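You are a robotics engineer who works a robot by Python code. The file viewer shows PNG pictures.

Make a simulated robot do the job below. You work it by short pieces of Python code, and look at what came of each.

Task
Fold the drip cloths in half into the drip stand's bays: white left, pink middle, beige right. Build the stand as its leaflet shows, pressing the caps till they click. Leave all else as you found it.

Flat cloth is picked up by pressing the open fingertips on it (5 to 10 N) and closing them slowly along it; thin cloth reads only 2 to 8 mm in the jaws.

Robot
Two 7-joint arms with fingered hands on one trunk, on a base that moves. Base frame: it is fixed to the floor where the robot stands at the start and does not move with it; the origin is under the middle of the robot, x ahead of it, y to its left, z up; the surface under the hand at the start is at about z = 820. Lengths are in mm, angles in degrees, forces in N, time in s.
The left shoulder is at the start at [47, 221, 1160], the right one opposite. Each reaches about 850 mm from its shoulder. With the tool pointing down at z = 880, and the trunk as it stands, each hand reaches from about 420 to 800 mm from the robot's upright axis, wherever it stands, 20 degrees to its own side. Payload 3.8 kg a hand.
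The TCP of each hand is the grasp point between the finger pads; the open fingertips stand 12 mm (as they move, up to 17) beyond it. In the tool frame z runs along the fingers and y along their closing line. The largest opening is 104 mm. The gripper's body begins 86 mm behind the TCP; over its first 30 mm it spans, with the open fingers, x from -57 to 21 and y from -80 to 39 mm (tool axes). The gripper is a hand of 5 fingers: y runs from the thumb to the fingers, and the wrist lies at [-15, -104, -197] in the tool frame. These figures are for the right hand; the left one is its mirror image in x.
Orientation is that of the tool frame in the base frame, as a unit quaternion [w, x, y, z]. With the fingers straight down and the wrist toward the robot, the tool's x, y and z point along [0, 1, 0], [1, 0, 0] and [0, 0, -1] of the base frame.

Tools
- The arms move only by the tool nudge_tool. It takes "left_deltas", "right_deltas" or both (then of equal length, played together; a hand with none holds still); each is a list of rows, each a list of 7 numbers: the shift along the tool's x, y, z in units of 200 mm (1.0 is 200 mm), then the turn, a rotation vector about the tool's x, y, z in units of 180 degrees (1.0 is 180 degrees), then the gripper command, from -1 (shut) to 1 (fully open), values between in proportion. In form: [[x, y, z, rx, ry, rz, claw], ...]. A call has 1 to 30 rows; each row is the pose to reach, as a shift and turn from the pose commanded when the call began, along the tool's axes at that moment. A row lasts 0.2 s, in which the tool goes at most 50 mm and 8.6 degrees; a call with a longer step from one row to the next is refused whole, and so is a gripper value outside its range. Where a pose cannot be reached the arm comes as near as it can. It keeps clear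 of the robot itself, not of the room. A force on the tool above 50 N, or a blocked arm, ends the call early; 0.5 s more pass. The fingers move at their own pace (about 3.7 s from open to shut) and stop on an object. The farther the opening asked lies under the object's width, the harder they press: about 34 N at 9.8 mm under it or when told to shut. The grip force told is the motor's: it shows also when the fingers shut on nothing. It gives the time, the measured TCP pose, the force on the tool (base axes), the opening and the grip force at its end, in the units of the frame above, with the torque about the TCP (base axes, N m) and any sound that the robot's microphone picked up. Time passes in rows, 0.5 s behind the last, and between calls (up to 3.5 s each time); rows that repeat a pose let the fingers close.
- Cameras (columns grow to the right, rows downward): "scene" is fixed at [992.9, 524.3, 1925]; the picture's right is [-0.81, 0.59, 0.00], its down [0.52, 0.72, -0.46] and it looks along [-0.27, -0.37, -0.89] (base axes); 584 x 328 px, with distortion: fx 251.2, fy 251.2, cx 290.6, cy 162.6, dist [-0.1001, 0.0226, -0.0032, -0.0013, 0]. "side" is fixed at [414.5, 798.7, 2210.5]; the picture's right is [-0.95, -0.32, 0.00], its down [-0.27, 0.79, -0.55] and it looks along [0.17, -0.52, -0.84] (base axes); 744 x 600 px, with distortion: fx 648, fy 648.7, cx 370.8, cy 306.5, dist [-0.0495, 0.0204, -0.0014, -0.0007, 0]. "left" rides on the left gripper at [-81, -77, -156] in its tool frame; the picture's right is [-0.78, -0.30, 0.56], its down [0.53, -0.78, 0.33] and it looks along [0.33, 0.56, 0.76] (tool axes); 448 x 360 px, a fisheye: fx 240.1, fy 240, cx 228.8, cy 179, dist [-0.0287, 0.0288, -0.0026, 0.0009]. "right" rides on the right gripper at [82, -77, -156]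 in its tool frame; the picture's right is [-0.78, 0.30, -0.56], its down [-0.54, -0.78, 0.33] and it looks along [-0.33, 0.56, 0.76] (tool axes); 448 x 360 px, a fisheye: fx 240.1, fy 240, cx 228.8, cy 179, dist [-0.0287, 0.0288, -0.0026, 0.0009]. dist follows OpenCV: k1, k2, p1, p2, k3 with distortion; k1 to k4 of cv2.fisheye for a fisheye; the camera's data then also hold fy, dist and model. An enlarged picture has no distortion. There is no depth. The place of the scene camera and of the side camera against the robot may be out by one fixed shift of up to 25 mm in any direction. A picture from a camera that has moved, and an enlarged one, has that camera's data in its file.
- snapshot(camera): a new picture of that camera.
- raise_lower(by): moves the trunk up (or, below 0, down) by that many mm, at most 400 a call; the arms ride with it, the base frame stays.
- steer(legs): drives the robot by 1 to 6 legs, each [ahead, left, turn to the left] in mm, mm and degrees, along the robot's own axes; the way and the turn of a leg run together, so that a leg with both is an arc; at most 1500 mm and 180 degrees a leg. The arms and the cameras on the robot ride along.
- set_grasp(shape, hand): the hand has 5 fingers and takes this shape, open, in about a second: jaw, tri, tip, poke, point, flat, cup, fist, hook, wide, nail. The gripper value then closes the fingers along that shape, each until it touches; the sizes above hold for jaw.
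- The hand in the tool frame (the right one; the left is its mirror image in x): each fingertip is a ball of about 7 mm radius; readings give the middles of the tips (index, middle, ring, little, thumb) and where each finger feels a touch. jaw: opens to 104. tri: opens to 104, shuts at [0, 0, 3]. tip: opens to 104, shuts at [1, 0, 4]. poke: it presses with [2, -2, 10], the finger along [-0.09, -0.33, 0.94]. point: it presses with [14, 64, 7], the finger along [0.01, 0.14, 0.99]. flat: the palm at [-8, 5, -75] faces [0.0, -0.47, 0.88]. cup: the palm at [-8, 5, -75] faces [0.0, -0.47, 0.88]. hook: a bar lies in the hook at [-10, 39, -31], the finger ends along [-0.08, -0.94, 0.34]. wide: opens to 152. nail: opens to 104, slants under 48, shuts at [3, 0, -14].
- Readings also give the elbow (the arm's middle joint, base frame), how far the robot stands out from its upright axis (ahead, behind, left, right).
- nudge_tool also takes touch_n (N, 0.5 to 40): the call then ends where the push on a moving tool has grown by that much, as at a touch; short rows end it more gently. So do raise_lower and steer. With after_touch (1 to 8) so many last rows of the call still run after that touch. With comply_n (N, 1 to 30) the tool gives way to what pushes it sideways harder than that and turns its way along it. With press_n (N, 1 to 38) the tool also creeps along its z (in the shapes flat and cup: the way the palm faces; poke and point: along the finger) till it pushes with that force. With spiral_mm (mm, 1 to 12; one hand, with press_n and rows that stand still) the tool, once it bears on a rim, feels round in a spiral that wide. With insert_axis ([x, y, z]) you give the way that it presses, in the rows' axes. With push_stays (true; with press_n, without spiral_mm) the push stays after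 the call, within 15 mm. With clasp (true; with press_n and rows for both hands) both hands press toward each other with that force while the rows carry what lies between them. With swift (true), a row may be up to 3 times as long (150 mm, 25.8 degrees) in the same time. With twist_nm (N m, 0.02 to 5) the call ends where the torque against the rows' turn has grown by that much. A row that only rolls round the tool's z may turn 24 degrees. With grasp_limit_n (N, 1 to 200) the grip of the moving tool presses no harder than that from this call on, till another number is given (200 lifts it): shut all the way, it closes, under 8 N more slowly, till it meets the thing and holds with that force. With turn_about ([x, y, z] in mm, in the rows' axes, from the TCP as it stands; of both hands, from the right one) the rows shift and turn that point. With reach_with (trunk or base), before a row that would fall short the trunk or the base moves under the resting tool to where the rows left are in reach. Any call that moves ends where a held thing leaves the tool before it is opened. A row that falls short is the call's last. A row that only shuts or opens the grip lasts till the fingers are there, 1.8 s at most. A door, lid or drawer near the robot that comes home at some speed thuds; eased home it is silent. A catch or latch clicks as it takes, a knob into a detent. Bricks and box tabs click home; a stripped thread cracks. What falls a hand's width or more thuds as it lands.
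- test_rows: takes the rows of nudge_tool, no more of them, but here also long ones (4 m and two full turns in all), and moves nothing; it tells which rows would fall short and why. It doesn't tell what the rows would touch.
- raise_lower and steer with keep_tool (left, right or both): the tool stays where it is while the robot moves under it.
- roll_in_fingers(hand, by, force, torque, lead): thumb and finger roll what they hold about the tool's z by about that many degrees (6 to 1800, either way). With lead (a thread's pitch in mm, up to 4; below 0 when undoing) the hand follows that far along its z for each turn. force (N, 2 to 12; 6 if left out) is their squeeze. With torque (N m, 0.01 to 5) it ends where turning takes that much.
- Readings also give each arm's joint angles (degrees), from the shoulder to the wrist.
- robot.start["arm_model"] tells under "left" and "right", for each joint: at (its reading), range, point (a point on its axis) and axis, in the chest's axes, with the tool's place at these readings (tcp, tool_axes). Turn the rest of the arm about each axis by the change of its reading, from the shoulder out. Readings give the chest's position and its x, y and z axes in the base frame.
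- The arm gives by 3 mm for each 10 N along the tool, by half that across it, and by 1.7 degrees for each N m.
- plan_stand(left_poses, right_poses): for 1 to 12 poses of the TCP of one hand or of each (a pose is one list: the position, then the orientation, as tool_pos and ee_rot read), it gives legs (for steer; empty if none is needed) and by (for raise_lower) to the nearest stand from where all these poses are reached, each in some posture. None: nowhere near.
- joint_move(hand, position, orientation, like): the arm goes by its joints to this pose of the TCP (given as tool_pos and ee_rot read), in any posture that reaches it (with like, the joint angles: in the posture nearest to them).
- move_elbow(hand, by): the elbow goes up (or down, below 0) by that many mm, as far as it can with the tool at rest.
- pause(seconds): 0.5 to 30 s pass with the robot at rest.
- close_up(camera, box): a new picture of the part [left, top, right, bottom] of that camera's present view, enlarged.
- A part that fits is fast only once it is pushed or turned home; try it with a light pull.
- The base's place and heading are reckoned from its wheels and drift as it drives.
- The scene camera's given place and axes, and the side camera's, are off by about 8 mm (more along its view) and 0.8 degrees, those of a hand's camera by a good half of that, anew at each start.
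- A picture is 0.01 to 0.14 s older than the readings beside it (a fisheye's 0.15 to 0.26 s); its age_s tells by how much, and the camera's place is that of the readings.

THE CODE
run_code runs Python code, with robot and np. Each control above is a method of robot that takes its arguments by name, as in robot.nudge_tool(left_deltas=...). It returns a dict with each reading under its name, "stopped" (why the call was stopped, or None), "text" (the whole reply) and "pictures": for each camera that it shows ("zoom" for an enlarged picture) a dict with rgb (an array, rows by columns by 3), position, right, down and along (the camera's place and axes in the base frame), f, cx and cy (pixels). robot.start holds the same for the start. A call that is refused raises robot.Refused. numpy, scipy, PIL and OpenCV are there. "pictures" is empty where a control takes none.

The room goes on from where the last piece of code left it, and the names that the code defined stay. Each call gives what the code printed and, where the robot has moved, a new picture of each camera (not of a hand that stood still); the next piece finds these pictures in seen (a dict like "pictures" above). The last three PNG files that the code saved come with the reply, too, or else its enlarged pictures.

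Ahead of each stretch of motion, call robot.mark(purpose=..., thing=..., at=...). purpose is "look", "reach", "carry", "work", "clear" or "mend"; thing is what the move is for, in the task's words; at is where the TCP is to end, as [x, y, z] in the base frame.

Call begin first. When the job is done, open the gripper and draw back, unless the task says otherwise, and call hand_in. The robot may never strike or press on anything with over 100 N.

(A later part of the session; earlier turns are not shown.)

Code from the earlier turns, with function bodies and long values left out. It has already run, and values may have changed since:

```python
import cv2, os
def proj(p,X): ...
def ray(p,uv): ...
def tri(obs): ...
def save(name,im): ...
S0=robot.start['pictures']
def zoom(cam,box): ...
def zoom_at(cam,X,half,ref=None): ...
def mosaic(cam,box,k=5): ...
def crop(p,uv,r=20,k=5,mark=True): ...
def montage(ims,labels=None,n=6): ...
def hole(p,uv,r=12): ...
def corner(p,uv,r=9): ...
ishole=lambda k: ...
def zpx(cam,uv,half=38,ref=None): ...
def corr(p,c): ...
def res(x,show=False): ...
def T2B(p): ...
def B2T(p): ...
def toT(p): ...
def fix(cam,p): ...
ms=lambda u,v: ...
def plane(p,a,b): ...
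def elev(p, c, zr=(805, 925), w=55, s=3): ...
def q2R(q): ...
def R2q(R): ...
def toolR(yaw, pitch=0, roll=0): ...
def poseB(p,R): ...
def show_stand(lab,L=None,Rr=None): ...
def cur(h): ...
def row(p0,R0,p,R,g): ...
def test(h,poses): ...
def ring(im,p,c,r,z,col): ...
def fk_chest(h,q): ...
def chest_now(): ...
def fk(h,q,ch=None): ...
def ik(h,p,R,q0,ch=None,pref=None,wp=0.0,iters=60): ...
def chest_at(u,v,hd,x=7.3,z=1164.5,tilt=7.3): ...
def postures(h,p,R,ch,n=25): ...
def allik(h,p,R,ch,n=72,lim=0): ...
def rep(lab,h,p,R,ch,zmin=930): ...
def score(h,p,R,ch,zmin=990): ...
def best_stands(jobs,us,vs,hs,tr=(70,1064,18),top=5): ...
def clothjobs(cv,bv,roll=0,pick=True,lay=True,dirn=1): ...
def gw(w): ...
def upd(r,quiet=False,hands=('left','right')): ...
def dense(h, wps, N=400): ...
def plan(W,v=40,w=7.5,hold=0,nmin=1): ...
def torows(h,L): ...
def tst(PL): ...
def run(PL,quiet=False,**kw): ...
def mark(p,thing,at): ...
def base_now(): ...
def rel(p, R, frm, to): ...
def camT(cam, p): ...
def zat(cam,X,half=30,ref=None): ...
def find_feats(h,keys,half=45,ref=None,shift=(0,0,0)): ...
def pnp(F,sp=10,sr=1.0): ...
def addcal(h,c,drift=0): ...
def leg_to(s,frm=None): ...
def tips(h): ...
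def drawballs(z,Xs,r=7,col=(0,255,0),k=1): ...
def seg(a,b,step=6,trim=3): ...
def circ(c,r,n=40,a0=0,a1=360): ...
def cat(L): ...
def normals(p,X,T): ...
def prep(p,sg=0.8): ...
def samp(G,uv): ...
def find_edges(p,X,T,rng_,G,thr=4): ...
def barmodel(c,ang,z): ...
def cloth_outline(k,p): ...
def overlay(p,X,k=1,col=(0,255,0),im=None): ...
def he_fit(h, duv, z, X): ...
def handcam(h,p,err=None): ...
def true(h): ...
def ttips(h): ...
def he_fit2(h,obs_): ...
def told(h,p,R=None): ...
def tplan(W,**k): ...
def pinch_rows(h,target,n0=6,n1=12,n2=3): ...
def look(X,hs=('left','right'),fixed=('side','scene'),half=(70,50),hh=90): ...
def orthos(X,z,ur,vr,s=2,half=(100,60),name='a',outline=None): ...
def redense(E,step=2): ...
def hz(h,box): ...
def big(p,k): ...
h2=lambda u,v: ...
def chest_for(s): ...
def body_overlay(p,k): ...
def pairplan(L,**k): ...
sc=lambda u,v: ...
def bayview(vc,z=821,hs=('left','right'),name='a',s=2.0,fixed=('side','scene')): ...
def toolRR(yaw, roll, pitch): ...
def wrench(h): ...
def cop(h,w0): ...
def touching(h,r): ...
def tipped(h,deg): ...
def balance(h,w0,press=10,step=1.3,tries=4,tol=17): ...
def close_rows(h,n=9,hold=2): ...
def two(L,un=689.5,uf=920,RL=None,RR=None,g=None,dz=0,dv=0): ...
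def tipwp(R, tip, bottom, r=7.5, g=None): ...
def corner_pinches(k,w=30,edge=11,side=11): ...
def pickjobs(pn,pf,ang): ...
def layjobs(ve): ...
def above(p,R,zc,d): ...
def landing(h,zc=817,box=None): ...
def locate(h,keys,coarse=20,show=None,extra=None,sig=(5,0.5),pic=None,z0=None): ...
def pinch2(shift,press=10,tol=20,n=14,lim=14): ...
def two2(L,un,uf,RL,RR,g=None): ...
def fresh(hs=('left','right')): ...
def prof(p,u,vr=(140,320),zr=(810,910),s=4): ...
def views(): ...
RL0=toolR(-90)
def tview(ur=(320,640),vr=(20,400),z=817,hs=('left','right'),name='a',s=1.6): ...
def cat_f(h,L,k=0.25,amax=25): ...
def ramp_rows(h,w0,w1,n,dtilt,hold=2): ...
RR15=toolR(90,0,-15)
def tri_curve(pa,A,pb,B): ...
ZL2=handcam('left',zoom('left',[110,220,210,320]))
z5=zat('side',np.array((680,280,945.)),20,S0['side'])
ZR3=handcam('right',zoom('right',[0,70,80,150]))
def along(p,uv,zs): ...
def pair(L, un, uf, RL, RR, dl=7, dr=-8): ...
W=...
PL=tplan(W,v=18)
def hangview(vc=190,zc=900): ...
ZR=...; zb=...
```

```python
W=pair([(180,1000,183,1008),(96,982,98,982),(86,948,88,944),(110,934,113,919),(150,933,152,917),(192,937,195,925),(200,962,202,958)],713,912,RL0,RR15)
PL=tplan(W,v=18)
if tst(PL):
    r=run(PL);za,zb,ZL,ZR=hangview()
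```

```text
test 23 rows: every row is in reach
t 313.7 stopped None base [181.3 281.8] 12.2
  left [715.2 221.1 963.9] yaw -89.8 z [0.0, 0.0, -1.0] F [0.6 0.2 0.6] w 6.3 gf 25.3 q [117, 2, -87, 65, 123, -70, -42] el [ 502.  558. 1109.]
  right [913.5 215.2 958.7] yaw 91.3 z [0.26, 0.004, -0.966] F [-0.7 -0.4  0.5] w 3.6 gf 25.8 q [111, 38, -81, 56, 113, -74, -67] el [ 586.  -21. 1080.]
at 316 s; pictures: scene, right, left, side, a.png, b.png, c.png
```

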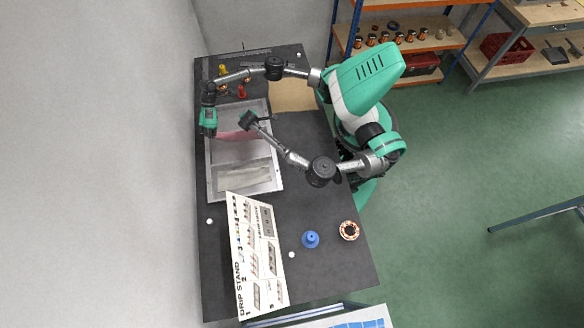

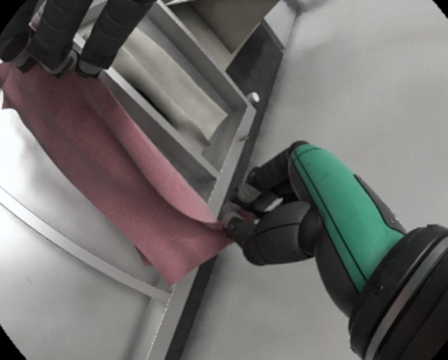

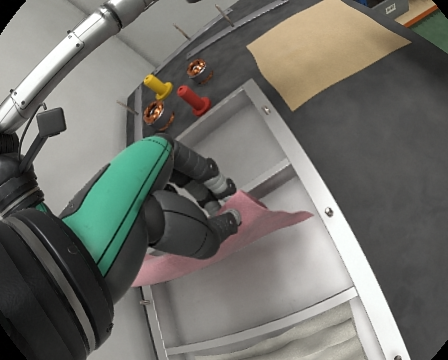

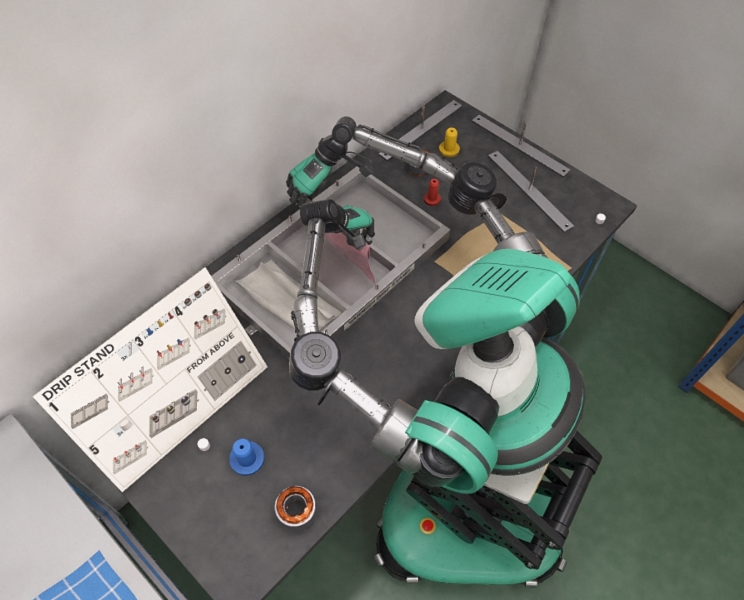

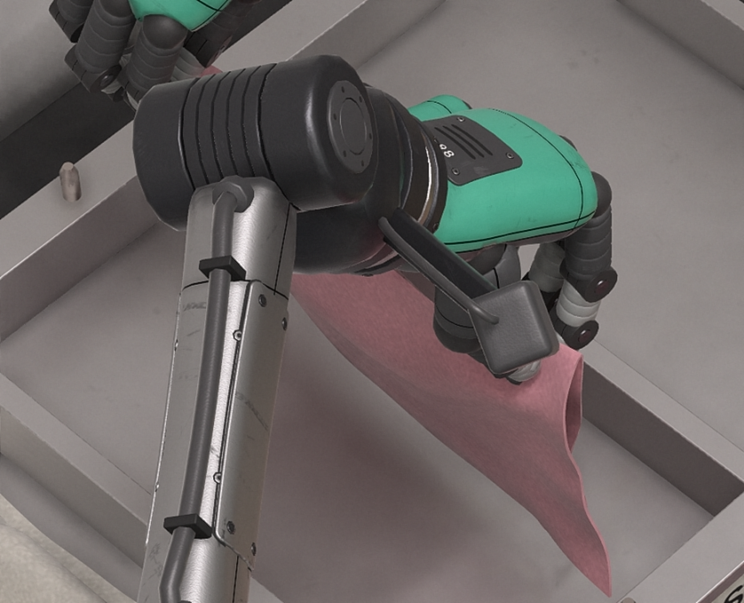

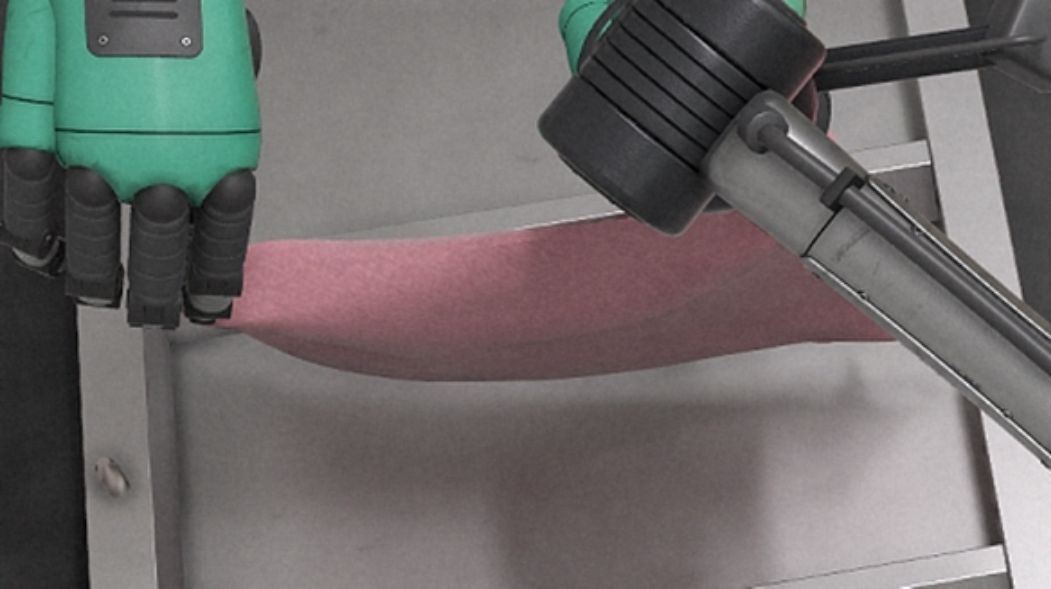

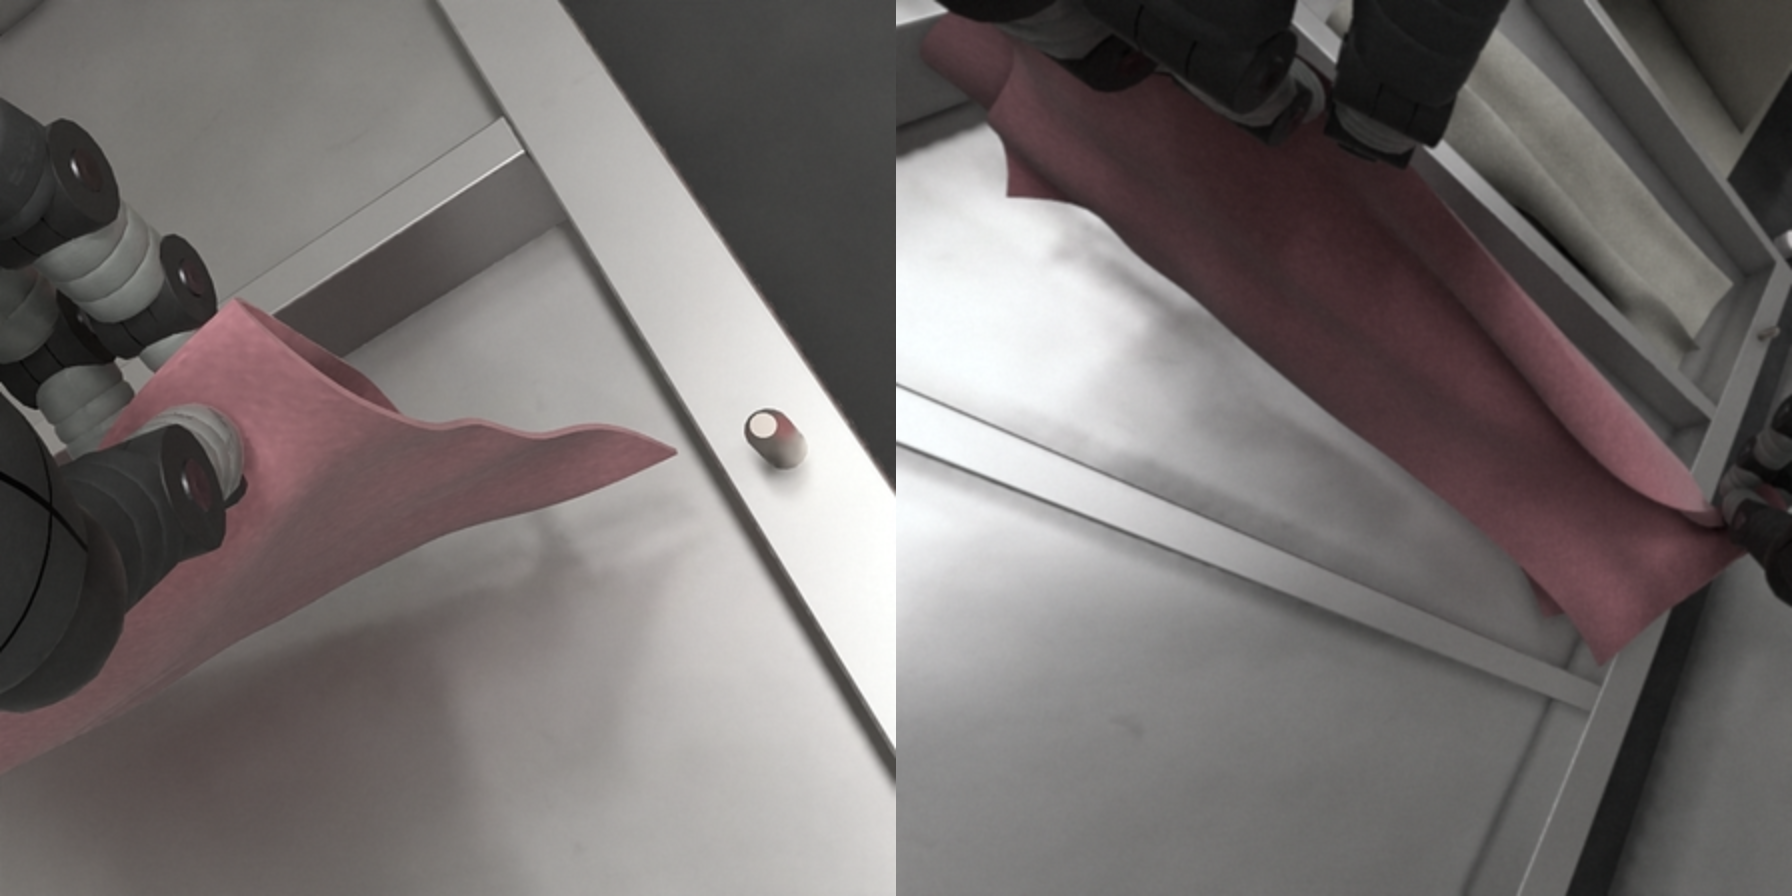

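```python
pf=true('right')[0]+[0,8,0];pn=true('left')[0]+[0,-7,0];print(pn,pf)
def atdist(p,uv,c,Ls):
    d=ray(p,uv)[0];o=np.asarray(p['position']);b=(o-c)@d
    return [np.round(o+d*(-b+np.sqrt(max(b*b-((o-c)@(o-c)-L*L),0)))).tolist() for L in Ls]
print('held far',atdist(ZR,((1601-896)/2,665/2),pf,(93,100,110,120)))
print('free far',atdist(ZR,((1545-896)/2,617/2),pf,(120,127)))
print('held near',atdist(ZR,((1007-896)/2,197/2),pn,(100,110,120)))
print('free near',tri([(za,(611,597)),(ZL,(678/2,452/2))]))
for uv in((1100,215),(1200,305),(1300,390),(1400,470),(1500,548)): print(uv,along(ZR,((uv[0]-896)/2,uv[1]/2),(870,855,840)))
```

```text
[712.9 200.1 962.4] [911.8 201.9 957.8]
held far [[921.0, 134.0, 895.0], [928.0, 135.0, 885.0], [937.0, 136.0, 873.0], [944.0, 137.0, 862.0]]
free far [[911.0, 147.0, 851.0], [915.0, 148.0, 843.0]]
held near [[699.0, 180.0, 865.0], [695.0, 183.0, 855.0], [691.0, 186.0, 845.0]]
free near (array([662.5, 202.4, 847.9]), [np.float64(0.14161180751434282), np.float64(0.14161180751438776)])
(1100, 215) [[713.0, 188.0, 870.0], [708.0, 193.0, 855.0], [703.0, 198.0, 840.0]]
(1200, 305) [[743.0, 181.0, 870.0], [741.0, 186.0, 855.0], [738.0, 190.0, 840.0]]
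(1300, 390) [[778.0, 174.0, 870.0], [777.0, 178.0, 855.0], [777.0, 182.0, 840.0]]
(1400, 470) [[818.0, 168.0, 870.0], [821.0, 171.0, 855.0], [823.0, 175.0, 840.0]]
(1500, 548) [[868.0, 160.0, 870.0], [873.0, 163.0, 855.0], [879.0, 166.0, 840.0]]
at 316 s; pictures: none, as the robot has not moved
```

```python
mark('carry','pink drip cloth',(903,243,835))
W=pair([(160,955,197,950,1),(153,935,196,932,1),(175,922,201,915,0),(200,895,213,890,-2),(225,865,227,864,-5),(245,843,241,845,-8),(255,835,251,836,-9)],712,912,RL0,RR15)
PL=tplan(W,v=12)
def views(vc=213.3):
    fresh();bayview(vc)
    z1=zat('side',np.array((690,vc+10,835.)),30,S0['side']);z2=zat('side',np.array((920,vc+10,835.)),30,S0['side'])
    save('b',montage([z1['rgb'],z2['rgb']],n=2))
    zl=zoom('left',[170,100,340,270]);zr=zoom('right',[90,150,290,350])
    save('c',montage([cv2.resize(z['rgb'],(700,700)) for z in (zl,zr)],n=2))
if tst(PL): r=run(PL);views()
```

```text
test 19 rows: every row is in reach
t 320.5 stopped None base [181.3 281.8] 12.2
  left [705.3 275.4 837.6] yaw -89.3 z [0.008, -0.006, -1.0] F [ 1.8 -0.3  4. ] w 6.1 gf 24.7 q [106, 15, -93, 79, 116, -59, -45] el [ 492.  621. 1049.]
  right [905.5 264.6 838. ] yaw 91.2 z [0.26, 0.012, -0.966] F [-1.7  0.1  1.3] w 3.6 gf 25.4 q [102, 37, -86, 62, 113, -58, -67] el [ 591.  -14. 1034.]
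at 320 s; pictures: scene, right, left, side, a.png, b.png, c.png
```

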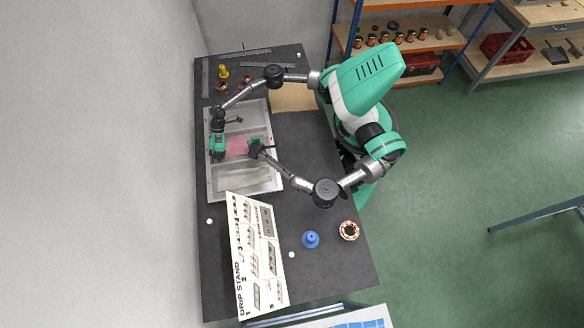

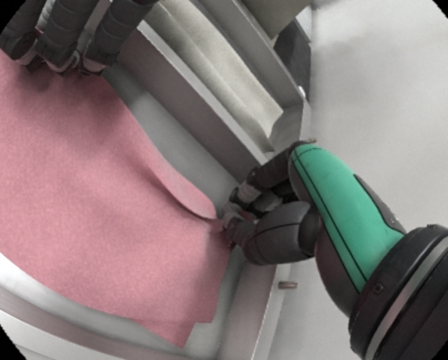

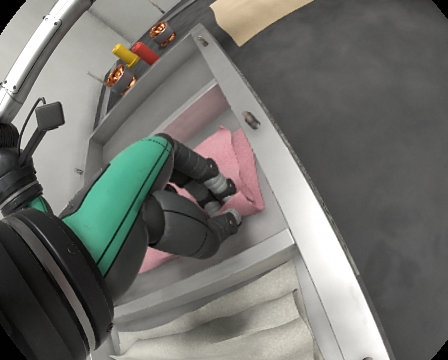

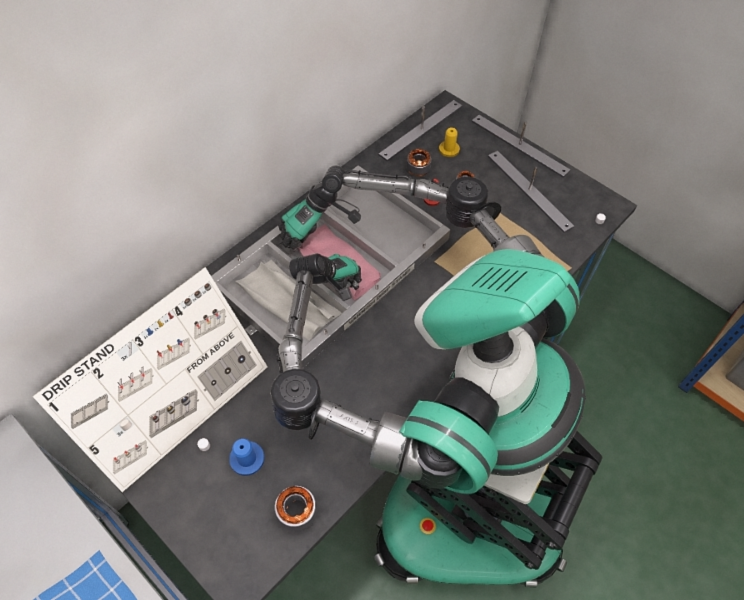

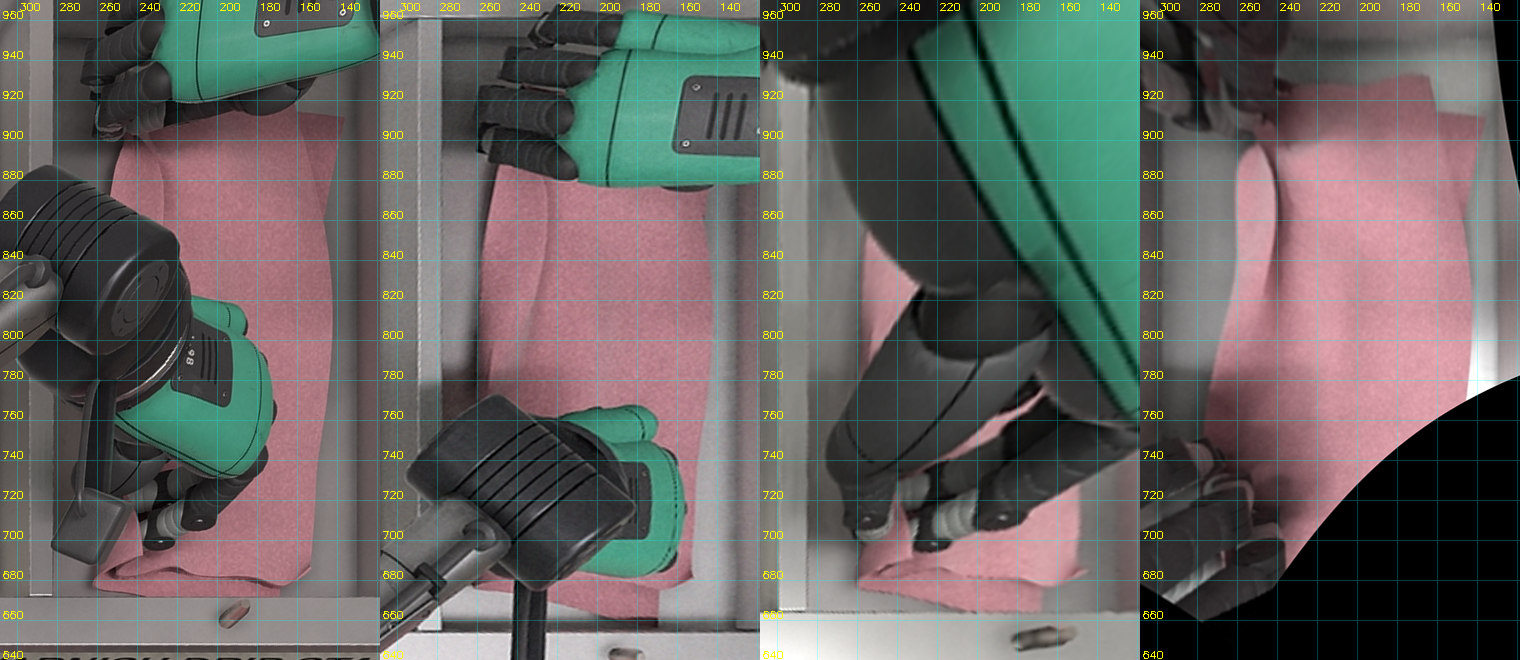

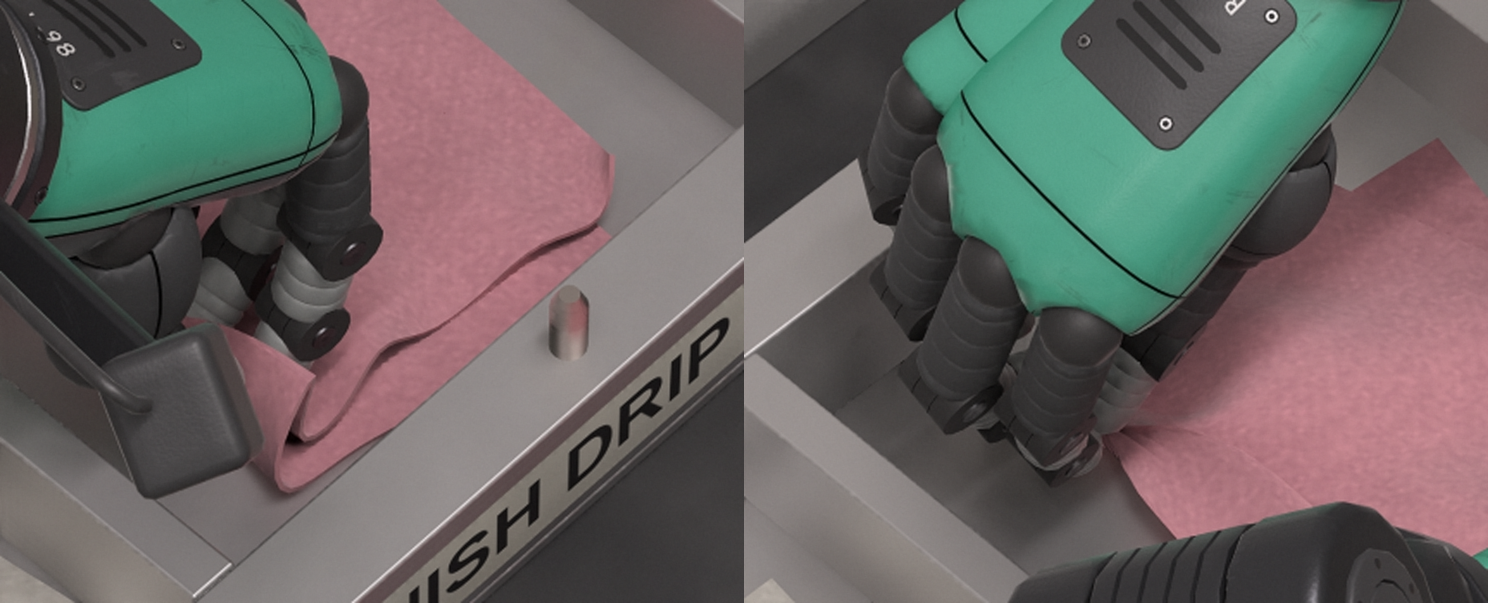

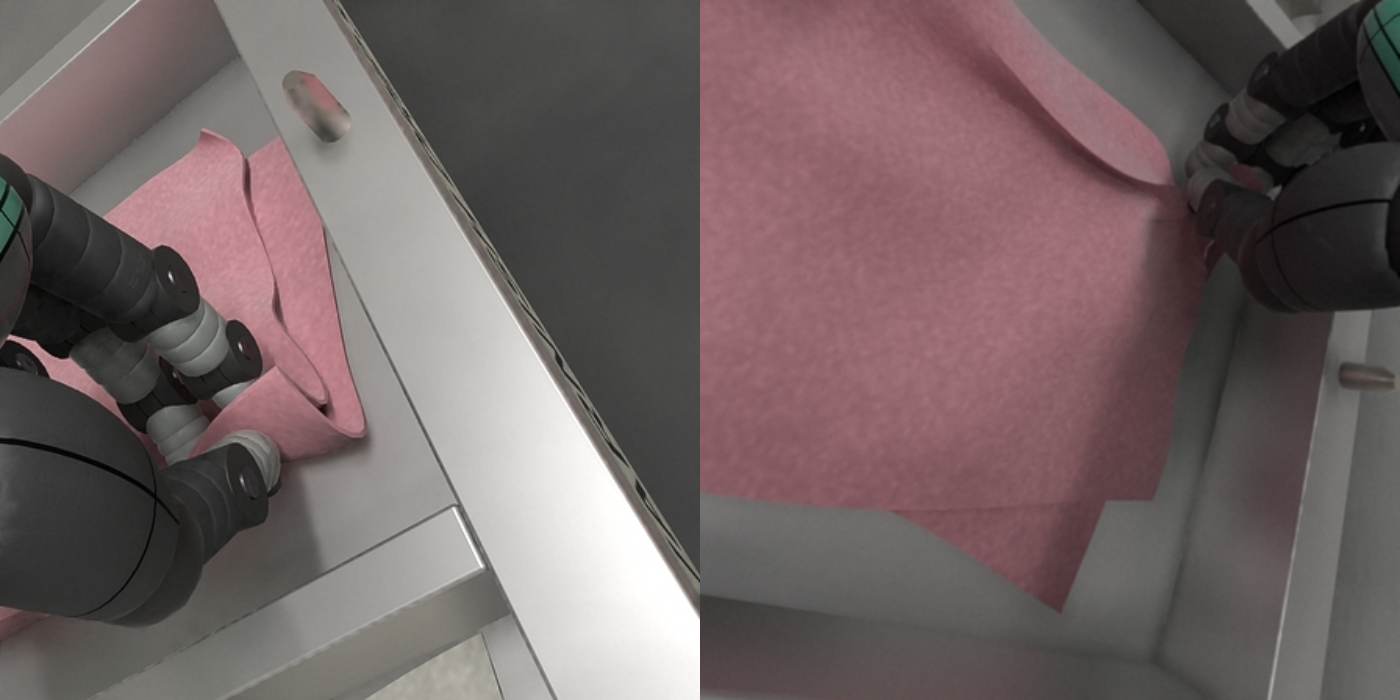

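```python
mark('mend','pink drip cloth',(916,164,917))
W=pair([(228,868,228,862,-6),(187,915,194,896,2),(153,947,172,917,8)],712,909,RL0,RR15)
PL=tplan(W,v=15)
if tst(PL):
    r=run(PL);za,zb,ZL,ZR=hangview(165,880)
```

```text
test 12 rows: every row is in reach
t 323.2 stopped None base [181.3 281.8] 12.2
  left [723.  173.9 945.9] yaw -89.2 z [0.001, 0.006, -1.0] F [0.1 0.4 0.5] w 6.1 gf 25.0 q [116, -7, -88, 55, 122, -68, -42] el [ 507.  510. 1103.]
  right [919.3 185.5 917.2] yaw 91.2 z [0.261, 0.006, -0.965] F [-0.5 -0.   0.4] w 2.5 gf 25.2 q [107, 42, -82, 56, 114, -72, -72] el [ 580.  -38. 1062.]
at 324 s; pictures: scene, right, left, side, a.png, b.png, c.png
```

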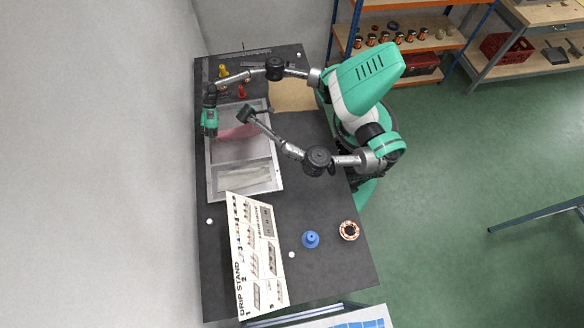

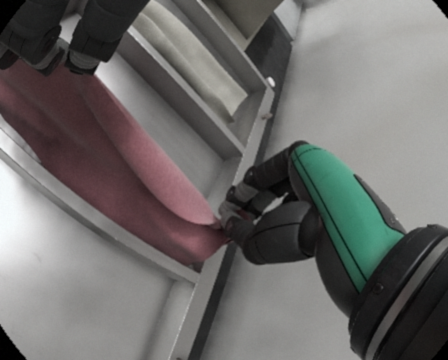

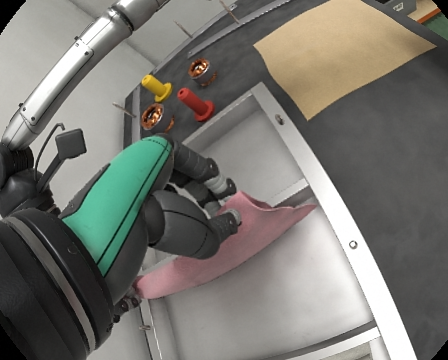

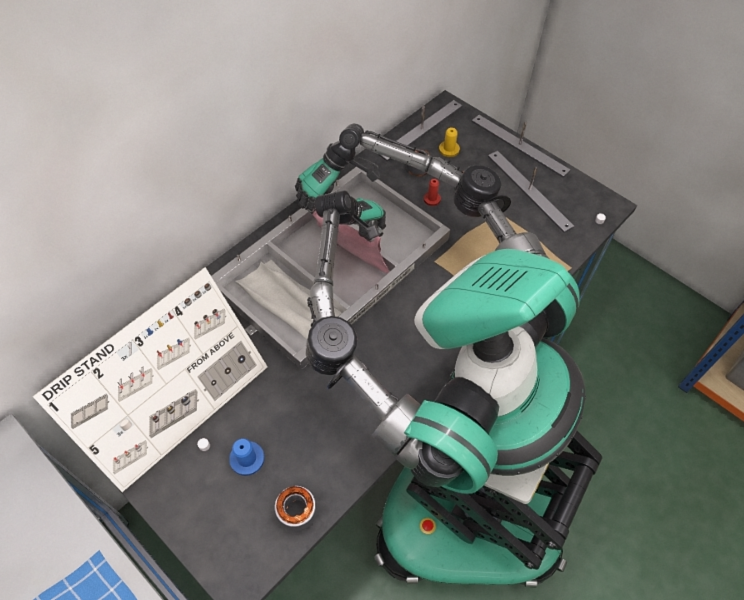

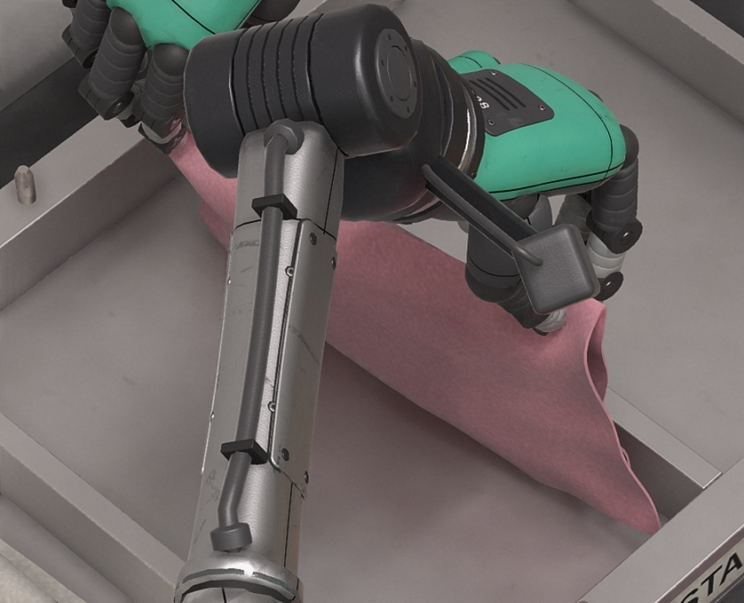

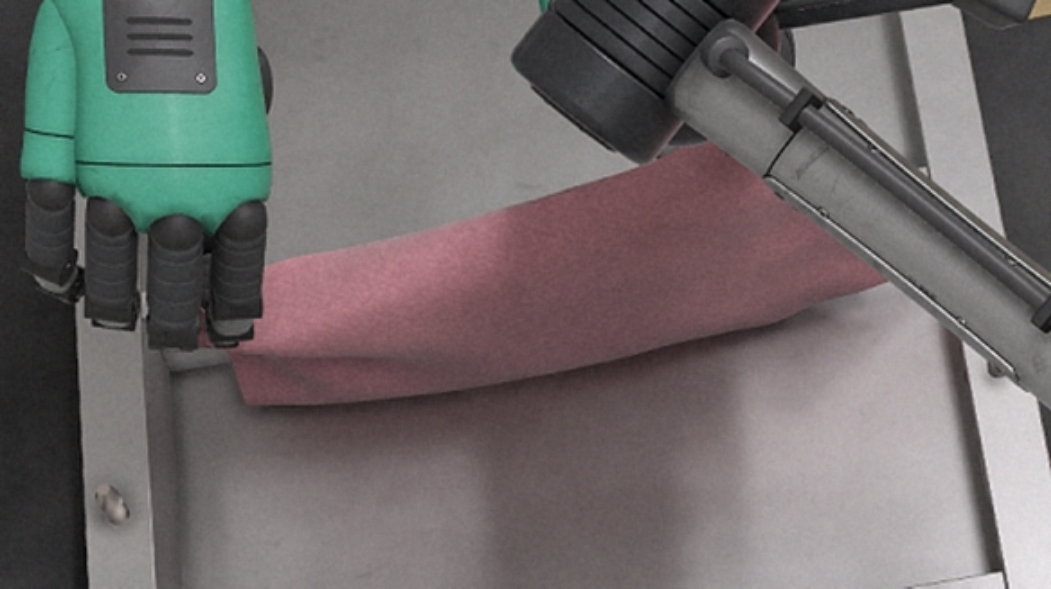

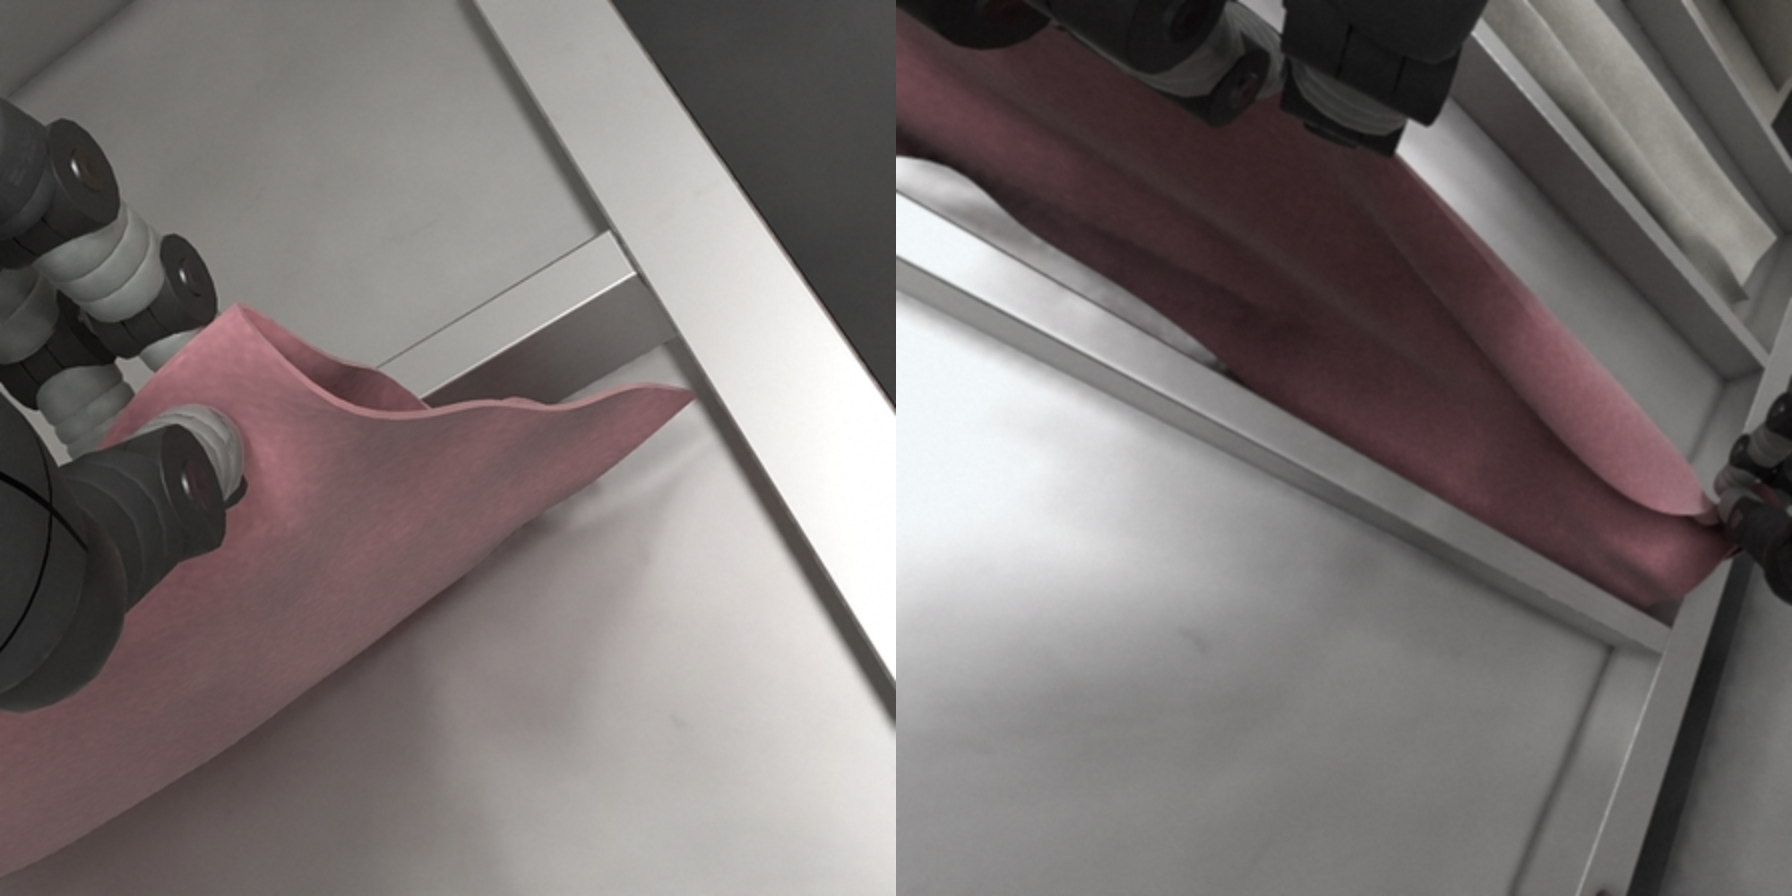

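```python
mark('carry','pink drip cloth',(904,226,838))
W=pair([(158,936,174,912,8),(176,928,180,904,7),(203,914,191,891,4),(233,880,210,866,0),(255,851,226,846,-3),(263,840,233,838,-4)],713,908,RL0,RR15)
PL=tplan(W,v=12)
if tst(PL): r=run(PL);views()
```

```text
test 15 rows: every row is in reach
t 327.6 stopped None base [181.4 281.7] 12.2
  left [711.7 284.3 842.3] yaw -89.8 z [0.001, 0.004, -1.0] F [0.5 0.1 1. ] w 6.1 gf 24.9 q [106, 15, -93, 77, 118, -61, -47] el [ 492.  620. 1052.]
  right [905.4 246.5 839.2] yaw 91.6 z [0.262, 0.005, -0.965] F [-0.  -0.7  1.7] w 2.5 gf 24.7 q [102, 39, -86, 62, 113, -60, -69] el [ 586.  -24. 1035.]
at 328 s; pictures: scene, right, left, side, a.png, b.png, c.png
```

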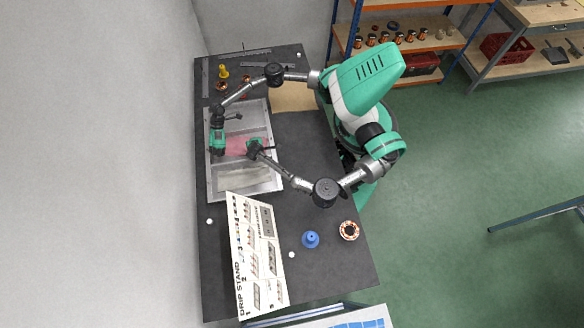

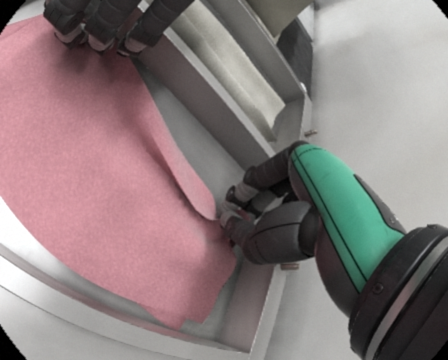

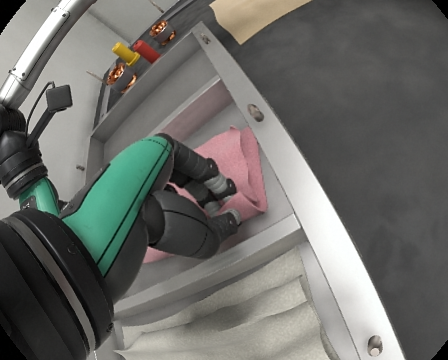

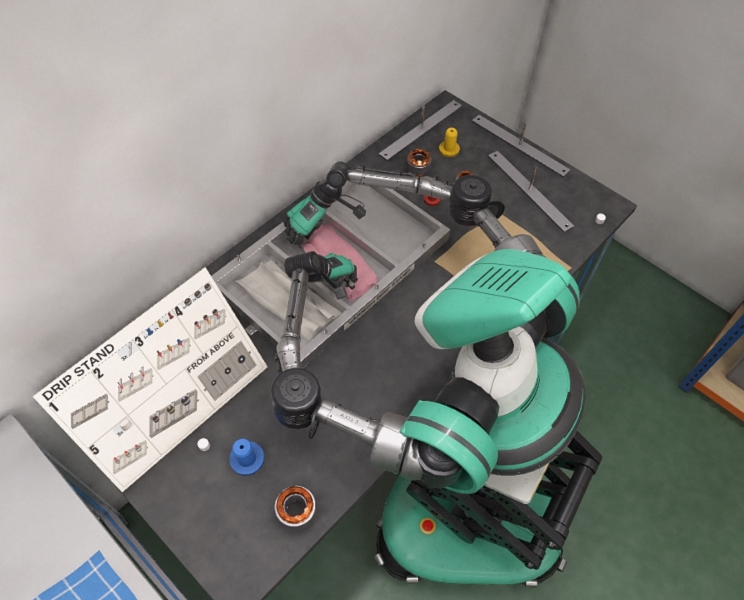

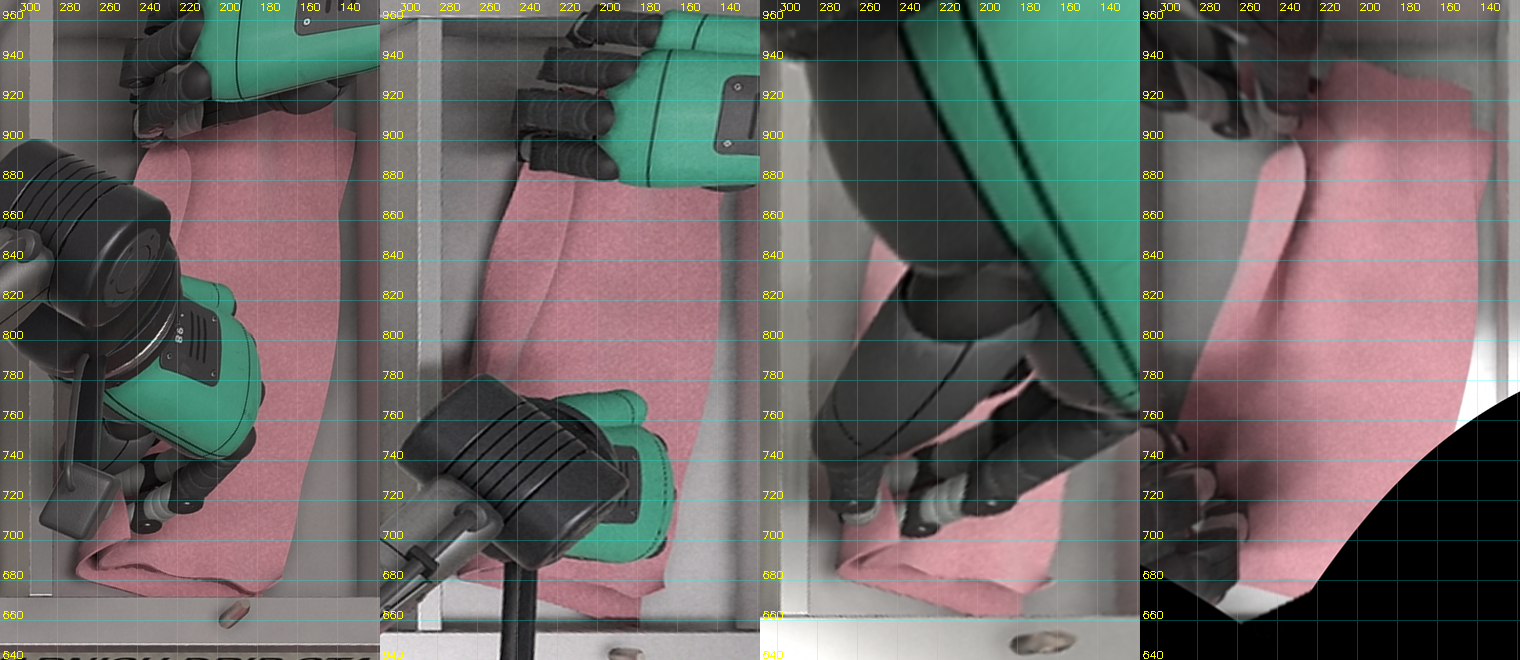

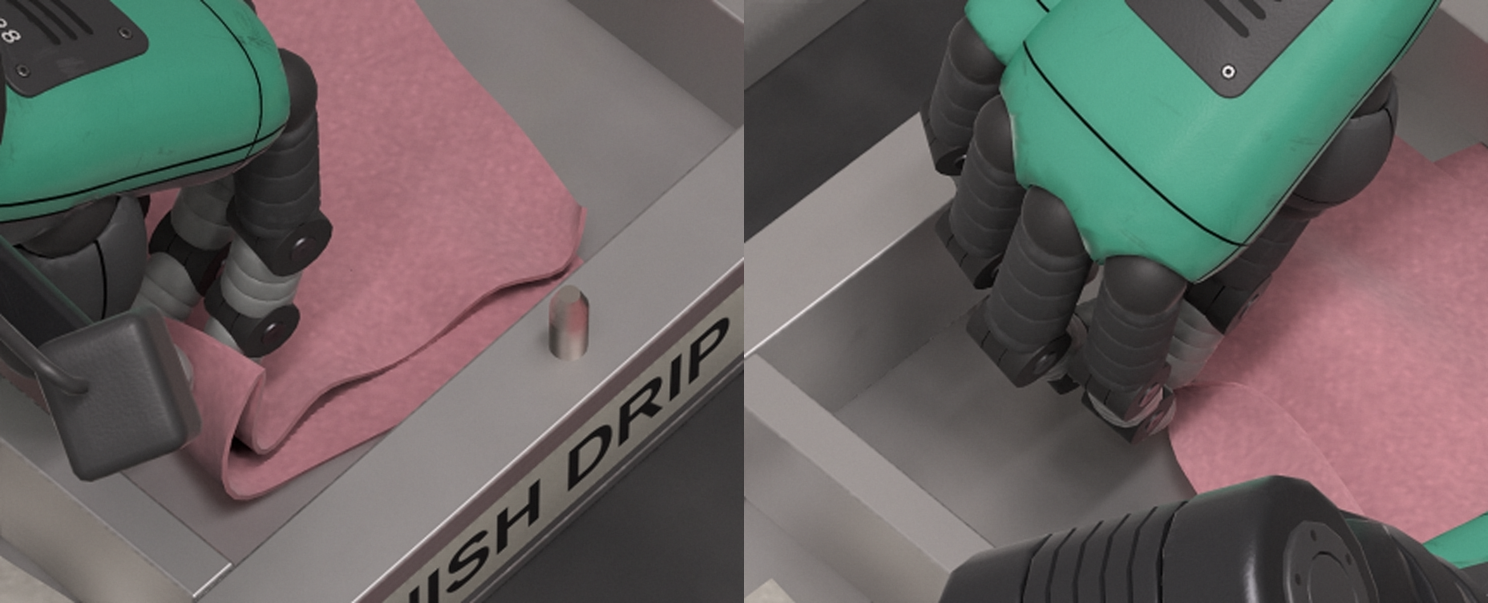

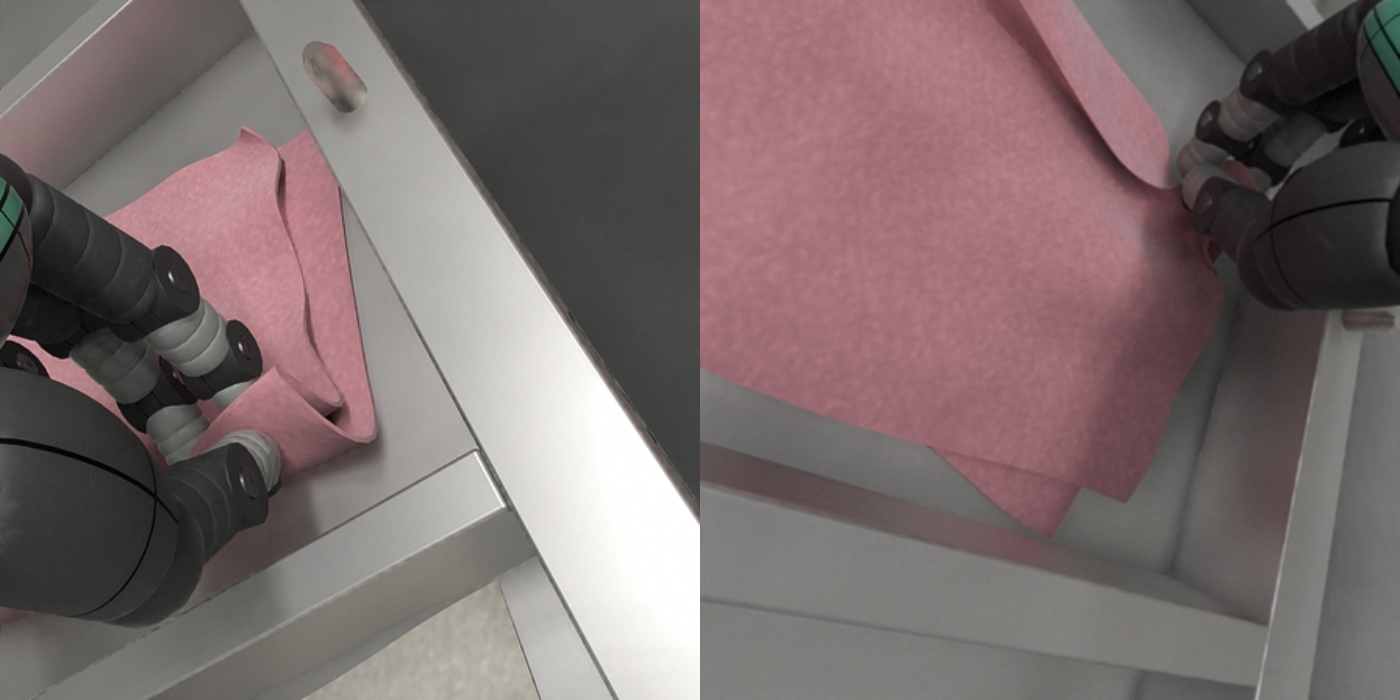

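```python
mark('clear','pink drip cloth',(895,215,930))
pl,pr=true('left')[0],true('right')[0]
def rowsT(h,L): return [(*told(h,p,R),g) for p,R,g in L]
PL={'left':rowsT('left',[(pl+d,RL0,gw(w)) for d,w in(([0,-2,3],14),([0,-5,4],18),([0,-7,5],20),([0,-9,6],22),([0,-12,11],24),([0,-16,22],24),([0,-20,40],24),([0,-24,62],24),([0,-26,80],24),([0,-27,88],24))]),
    'right':rowsT('right',[(pr+d,RR15,gw(w)) for d,w in(([0,1,3],14),([0,3,4],18),([0,4,5],20),([0,5,6],22),([-1,5,11],24),([-2,4,22],24),([-4,2,40],24),([-6,-2,62],24),([-8,-6,82],24),([-9,-8,92],24))])}
r=run(PL);views()
```

```text
t 330.0 stopped None base [181.3 281.8] 12.2
  left [711.7 256.7 930.4] yaw -89.2 z [-0.001, -0.004, -1.0] F [0.5 0.3 0.4] w 23.6 gf 0.2 q [113, 10, -88, 73, 121, -67, -42] el [ 497.  597. 1091.]
  right [896.4 238.1 930.5] yaw 91.1 z [0.262, 0.012, -0.965] F [-0.2 -0.3  0.6] w 23.2 gf 0.1 q [109, 41, -82, 65, 112, -68, -63] el [ 582.  -34. 1067.]
at 330 s; pictures: scene, right, left, side, a.png, b.png, c.png
```

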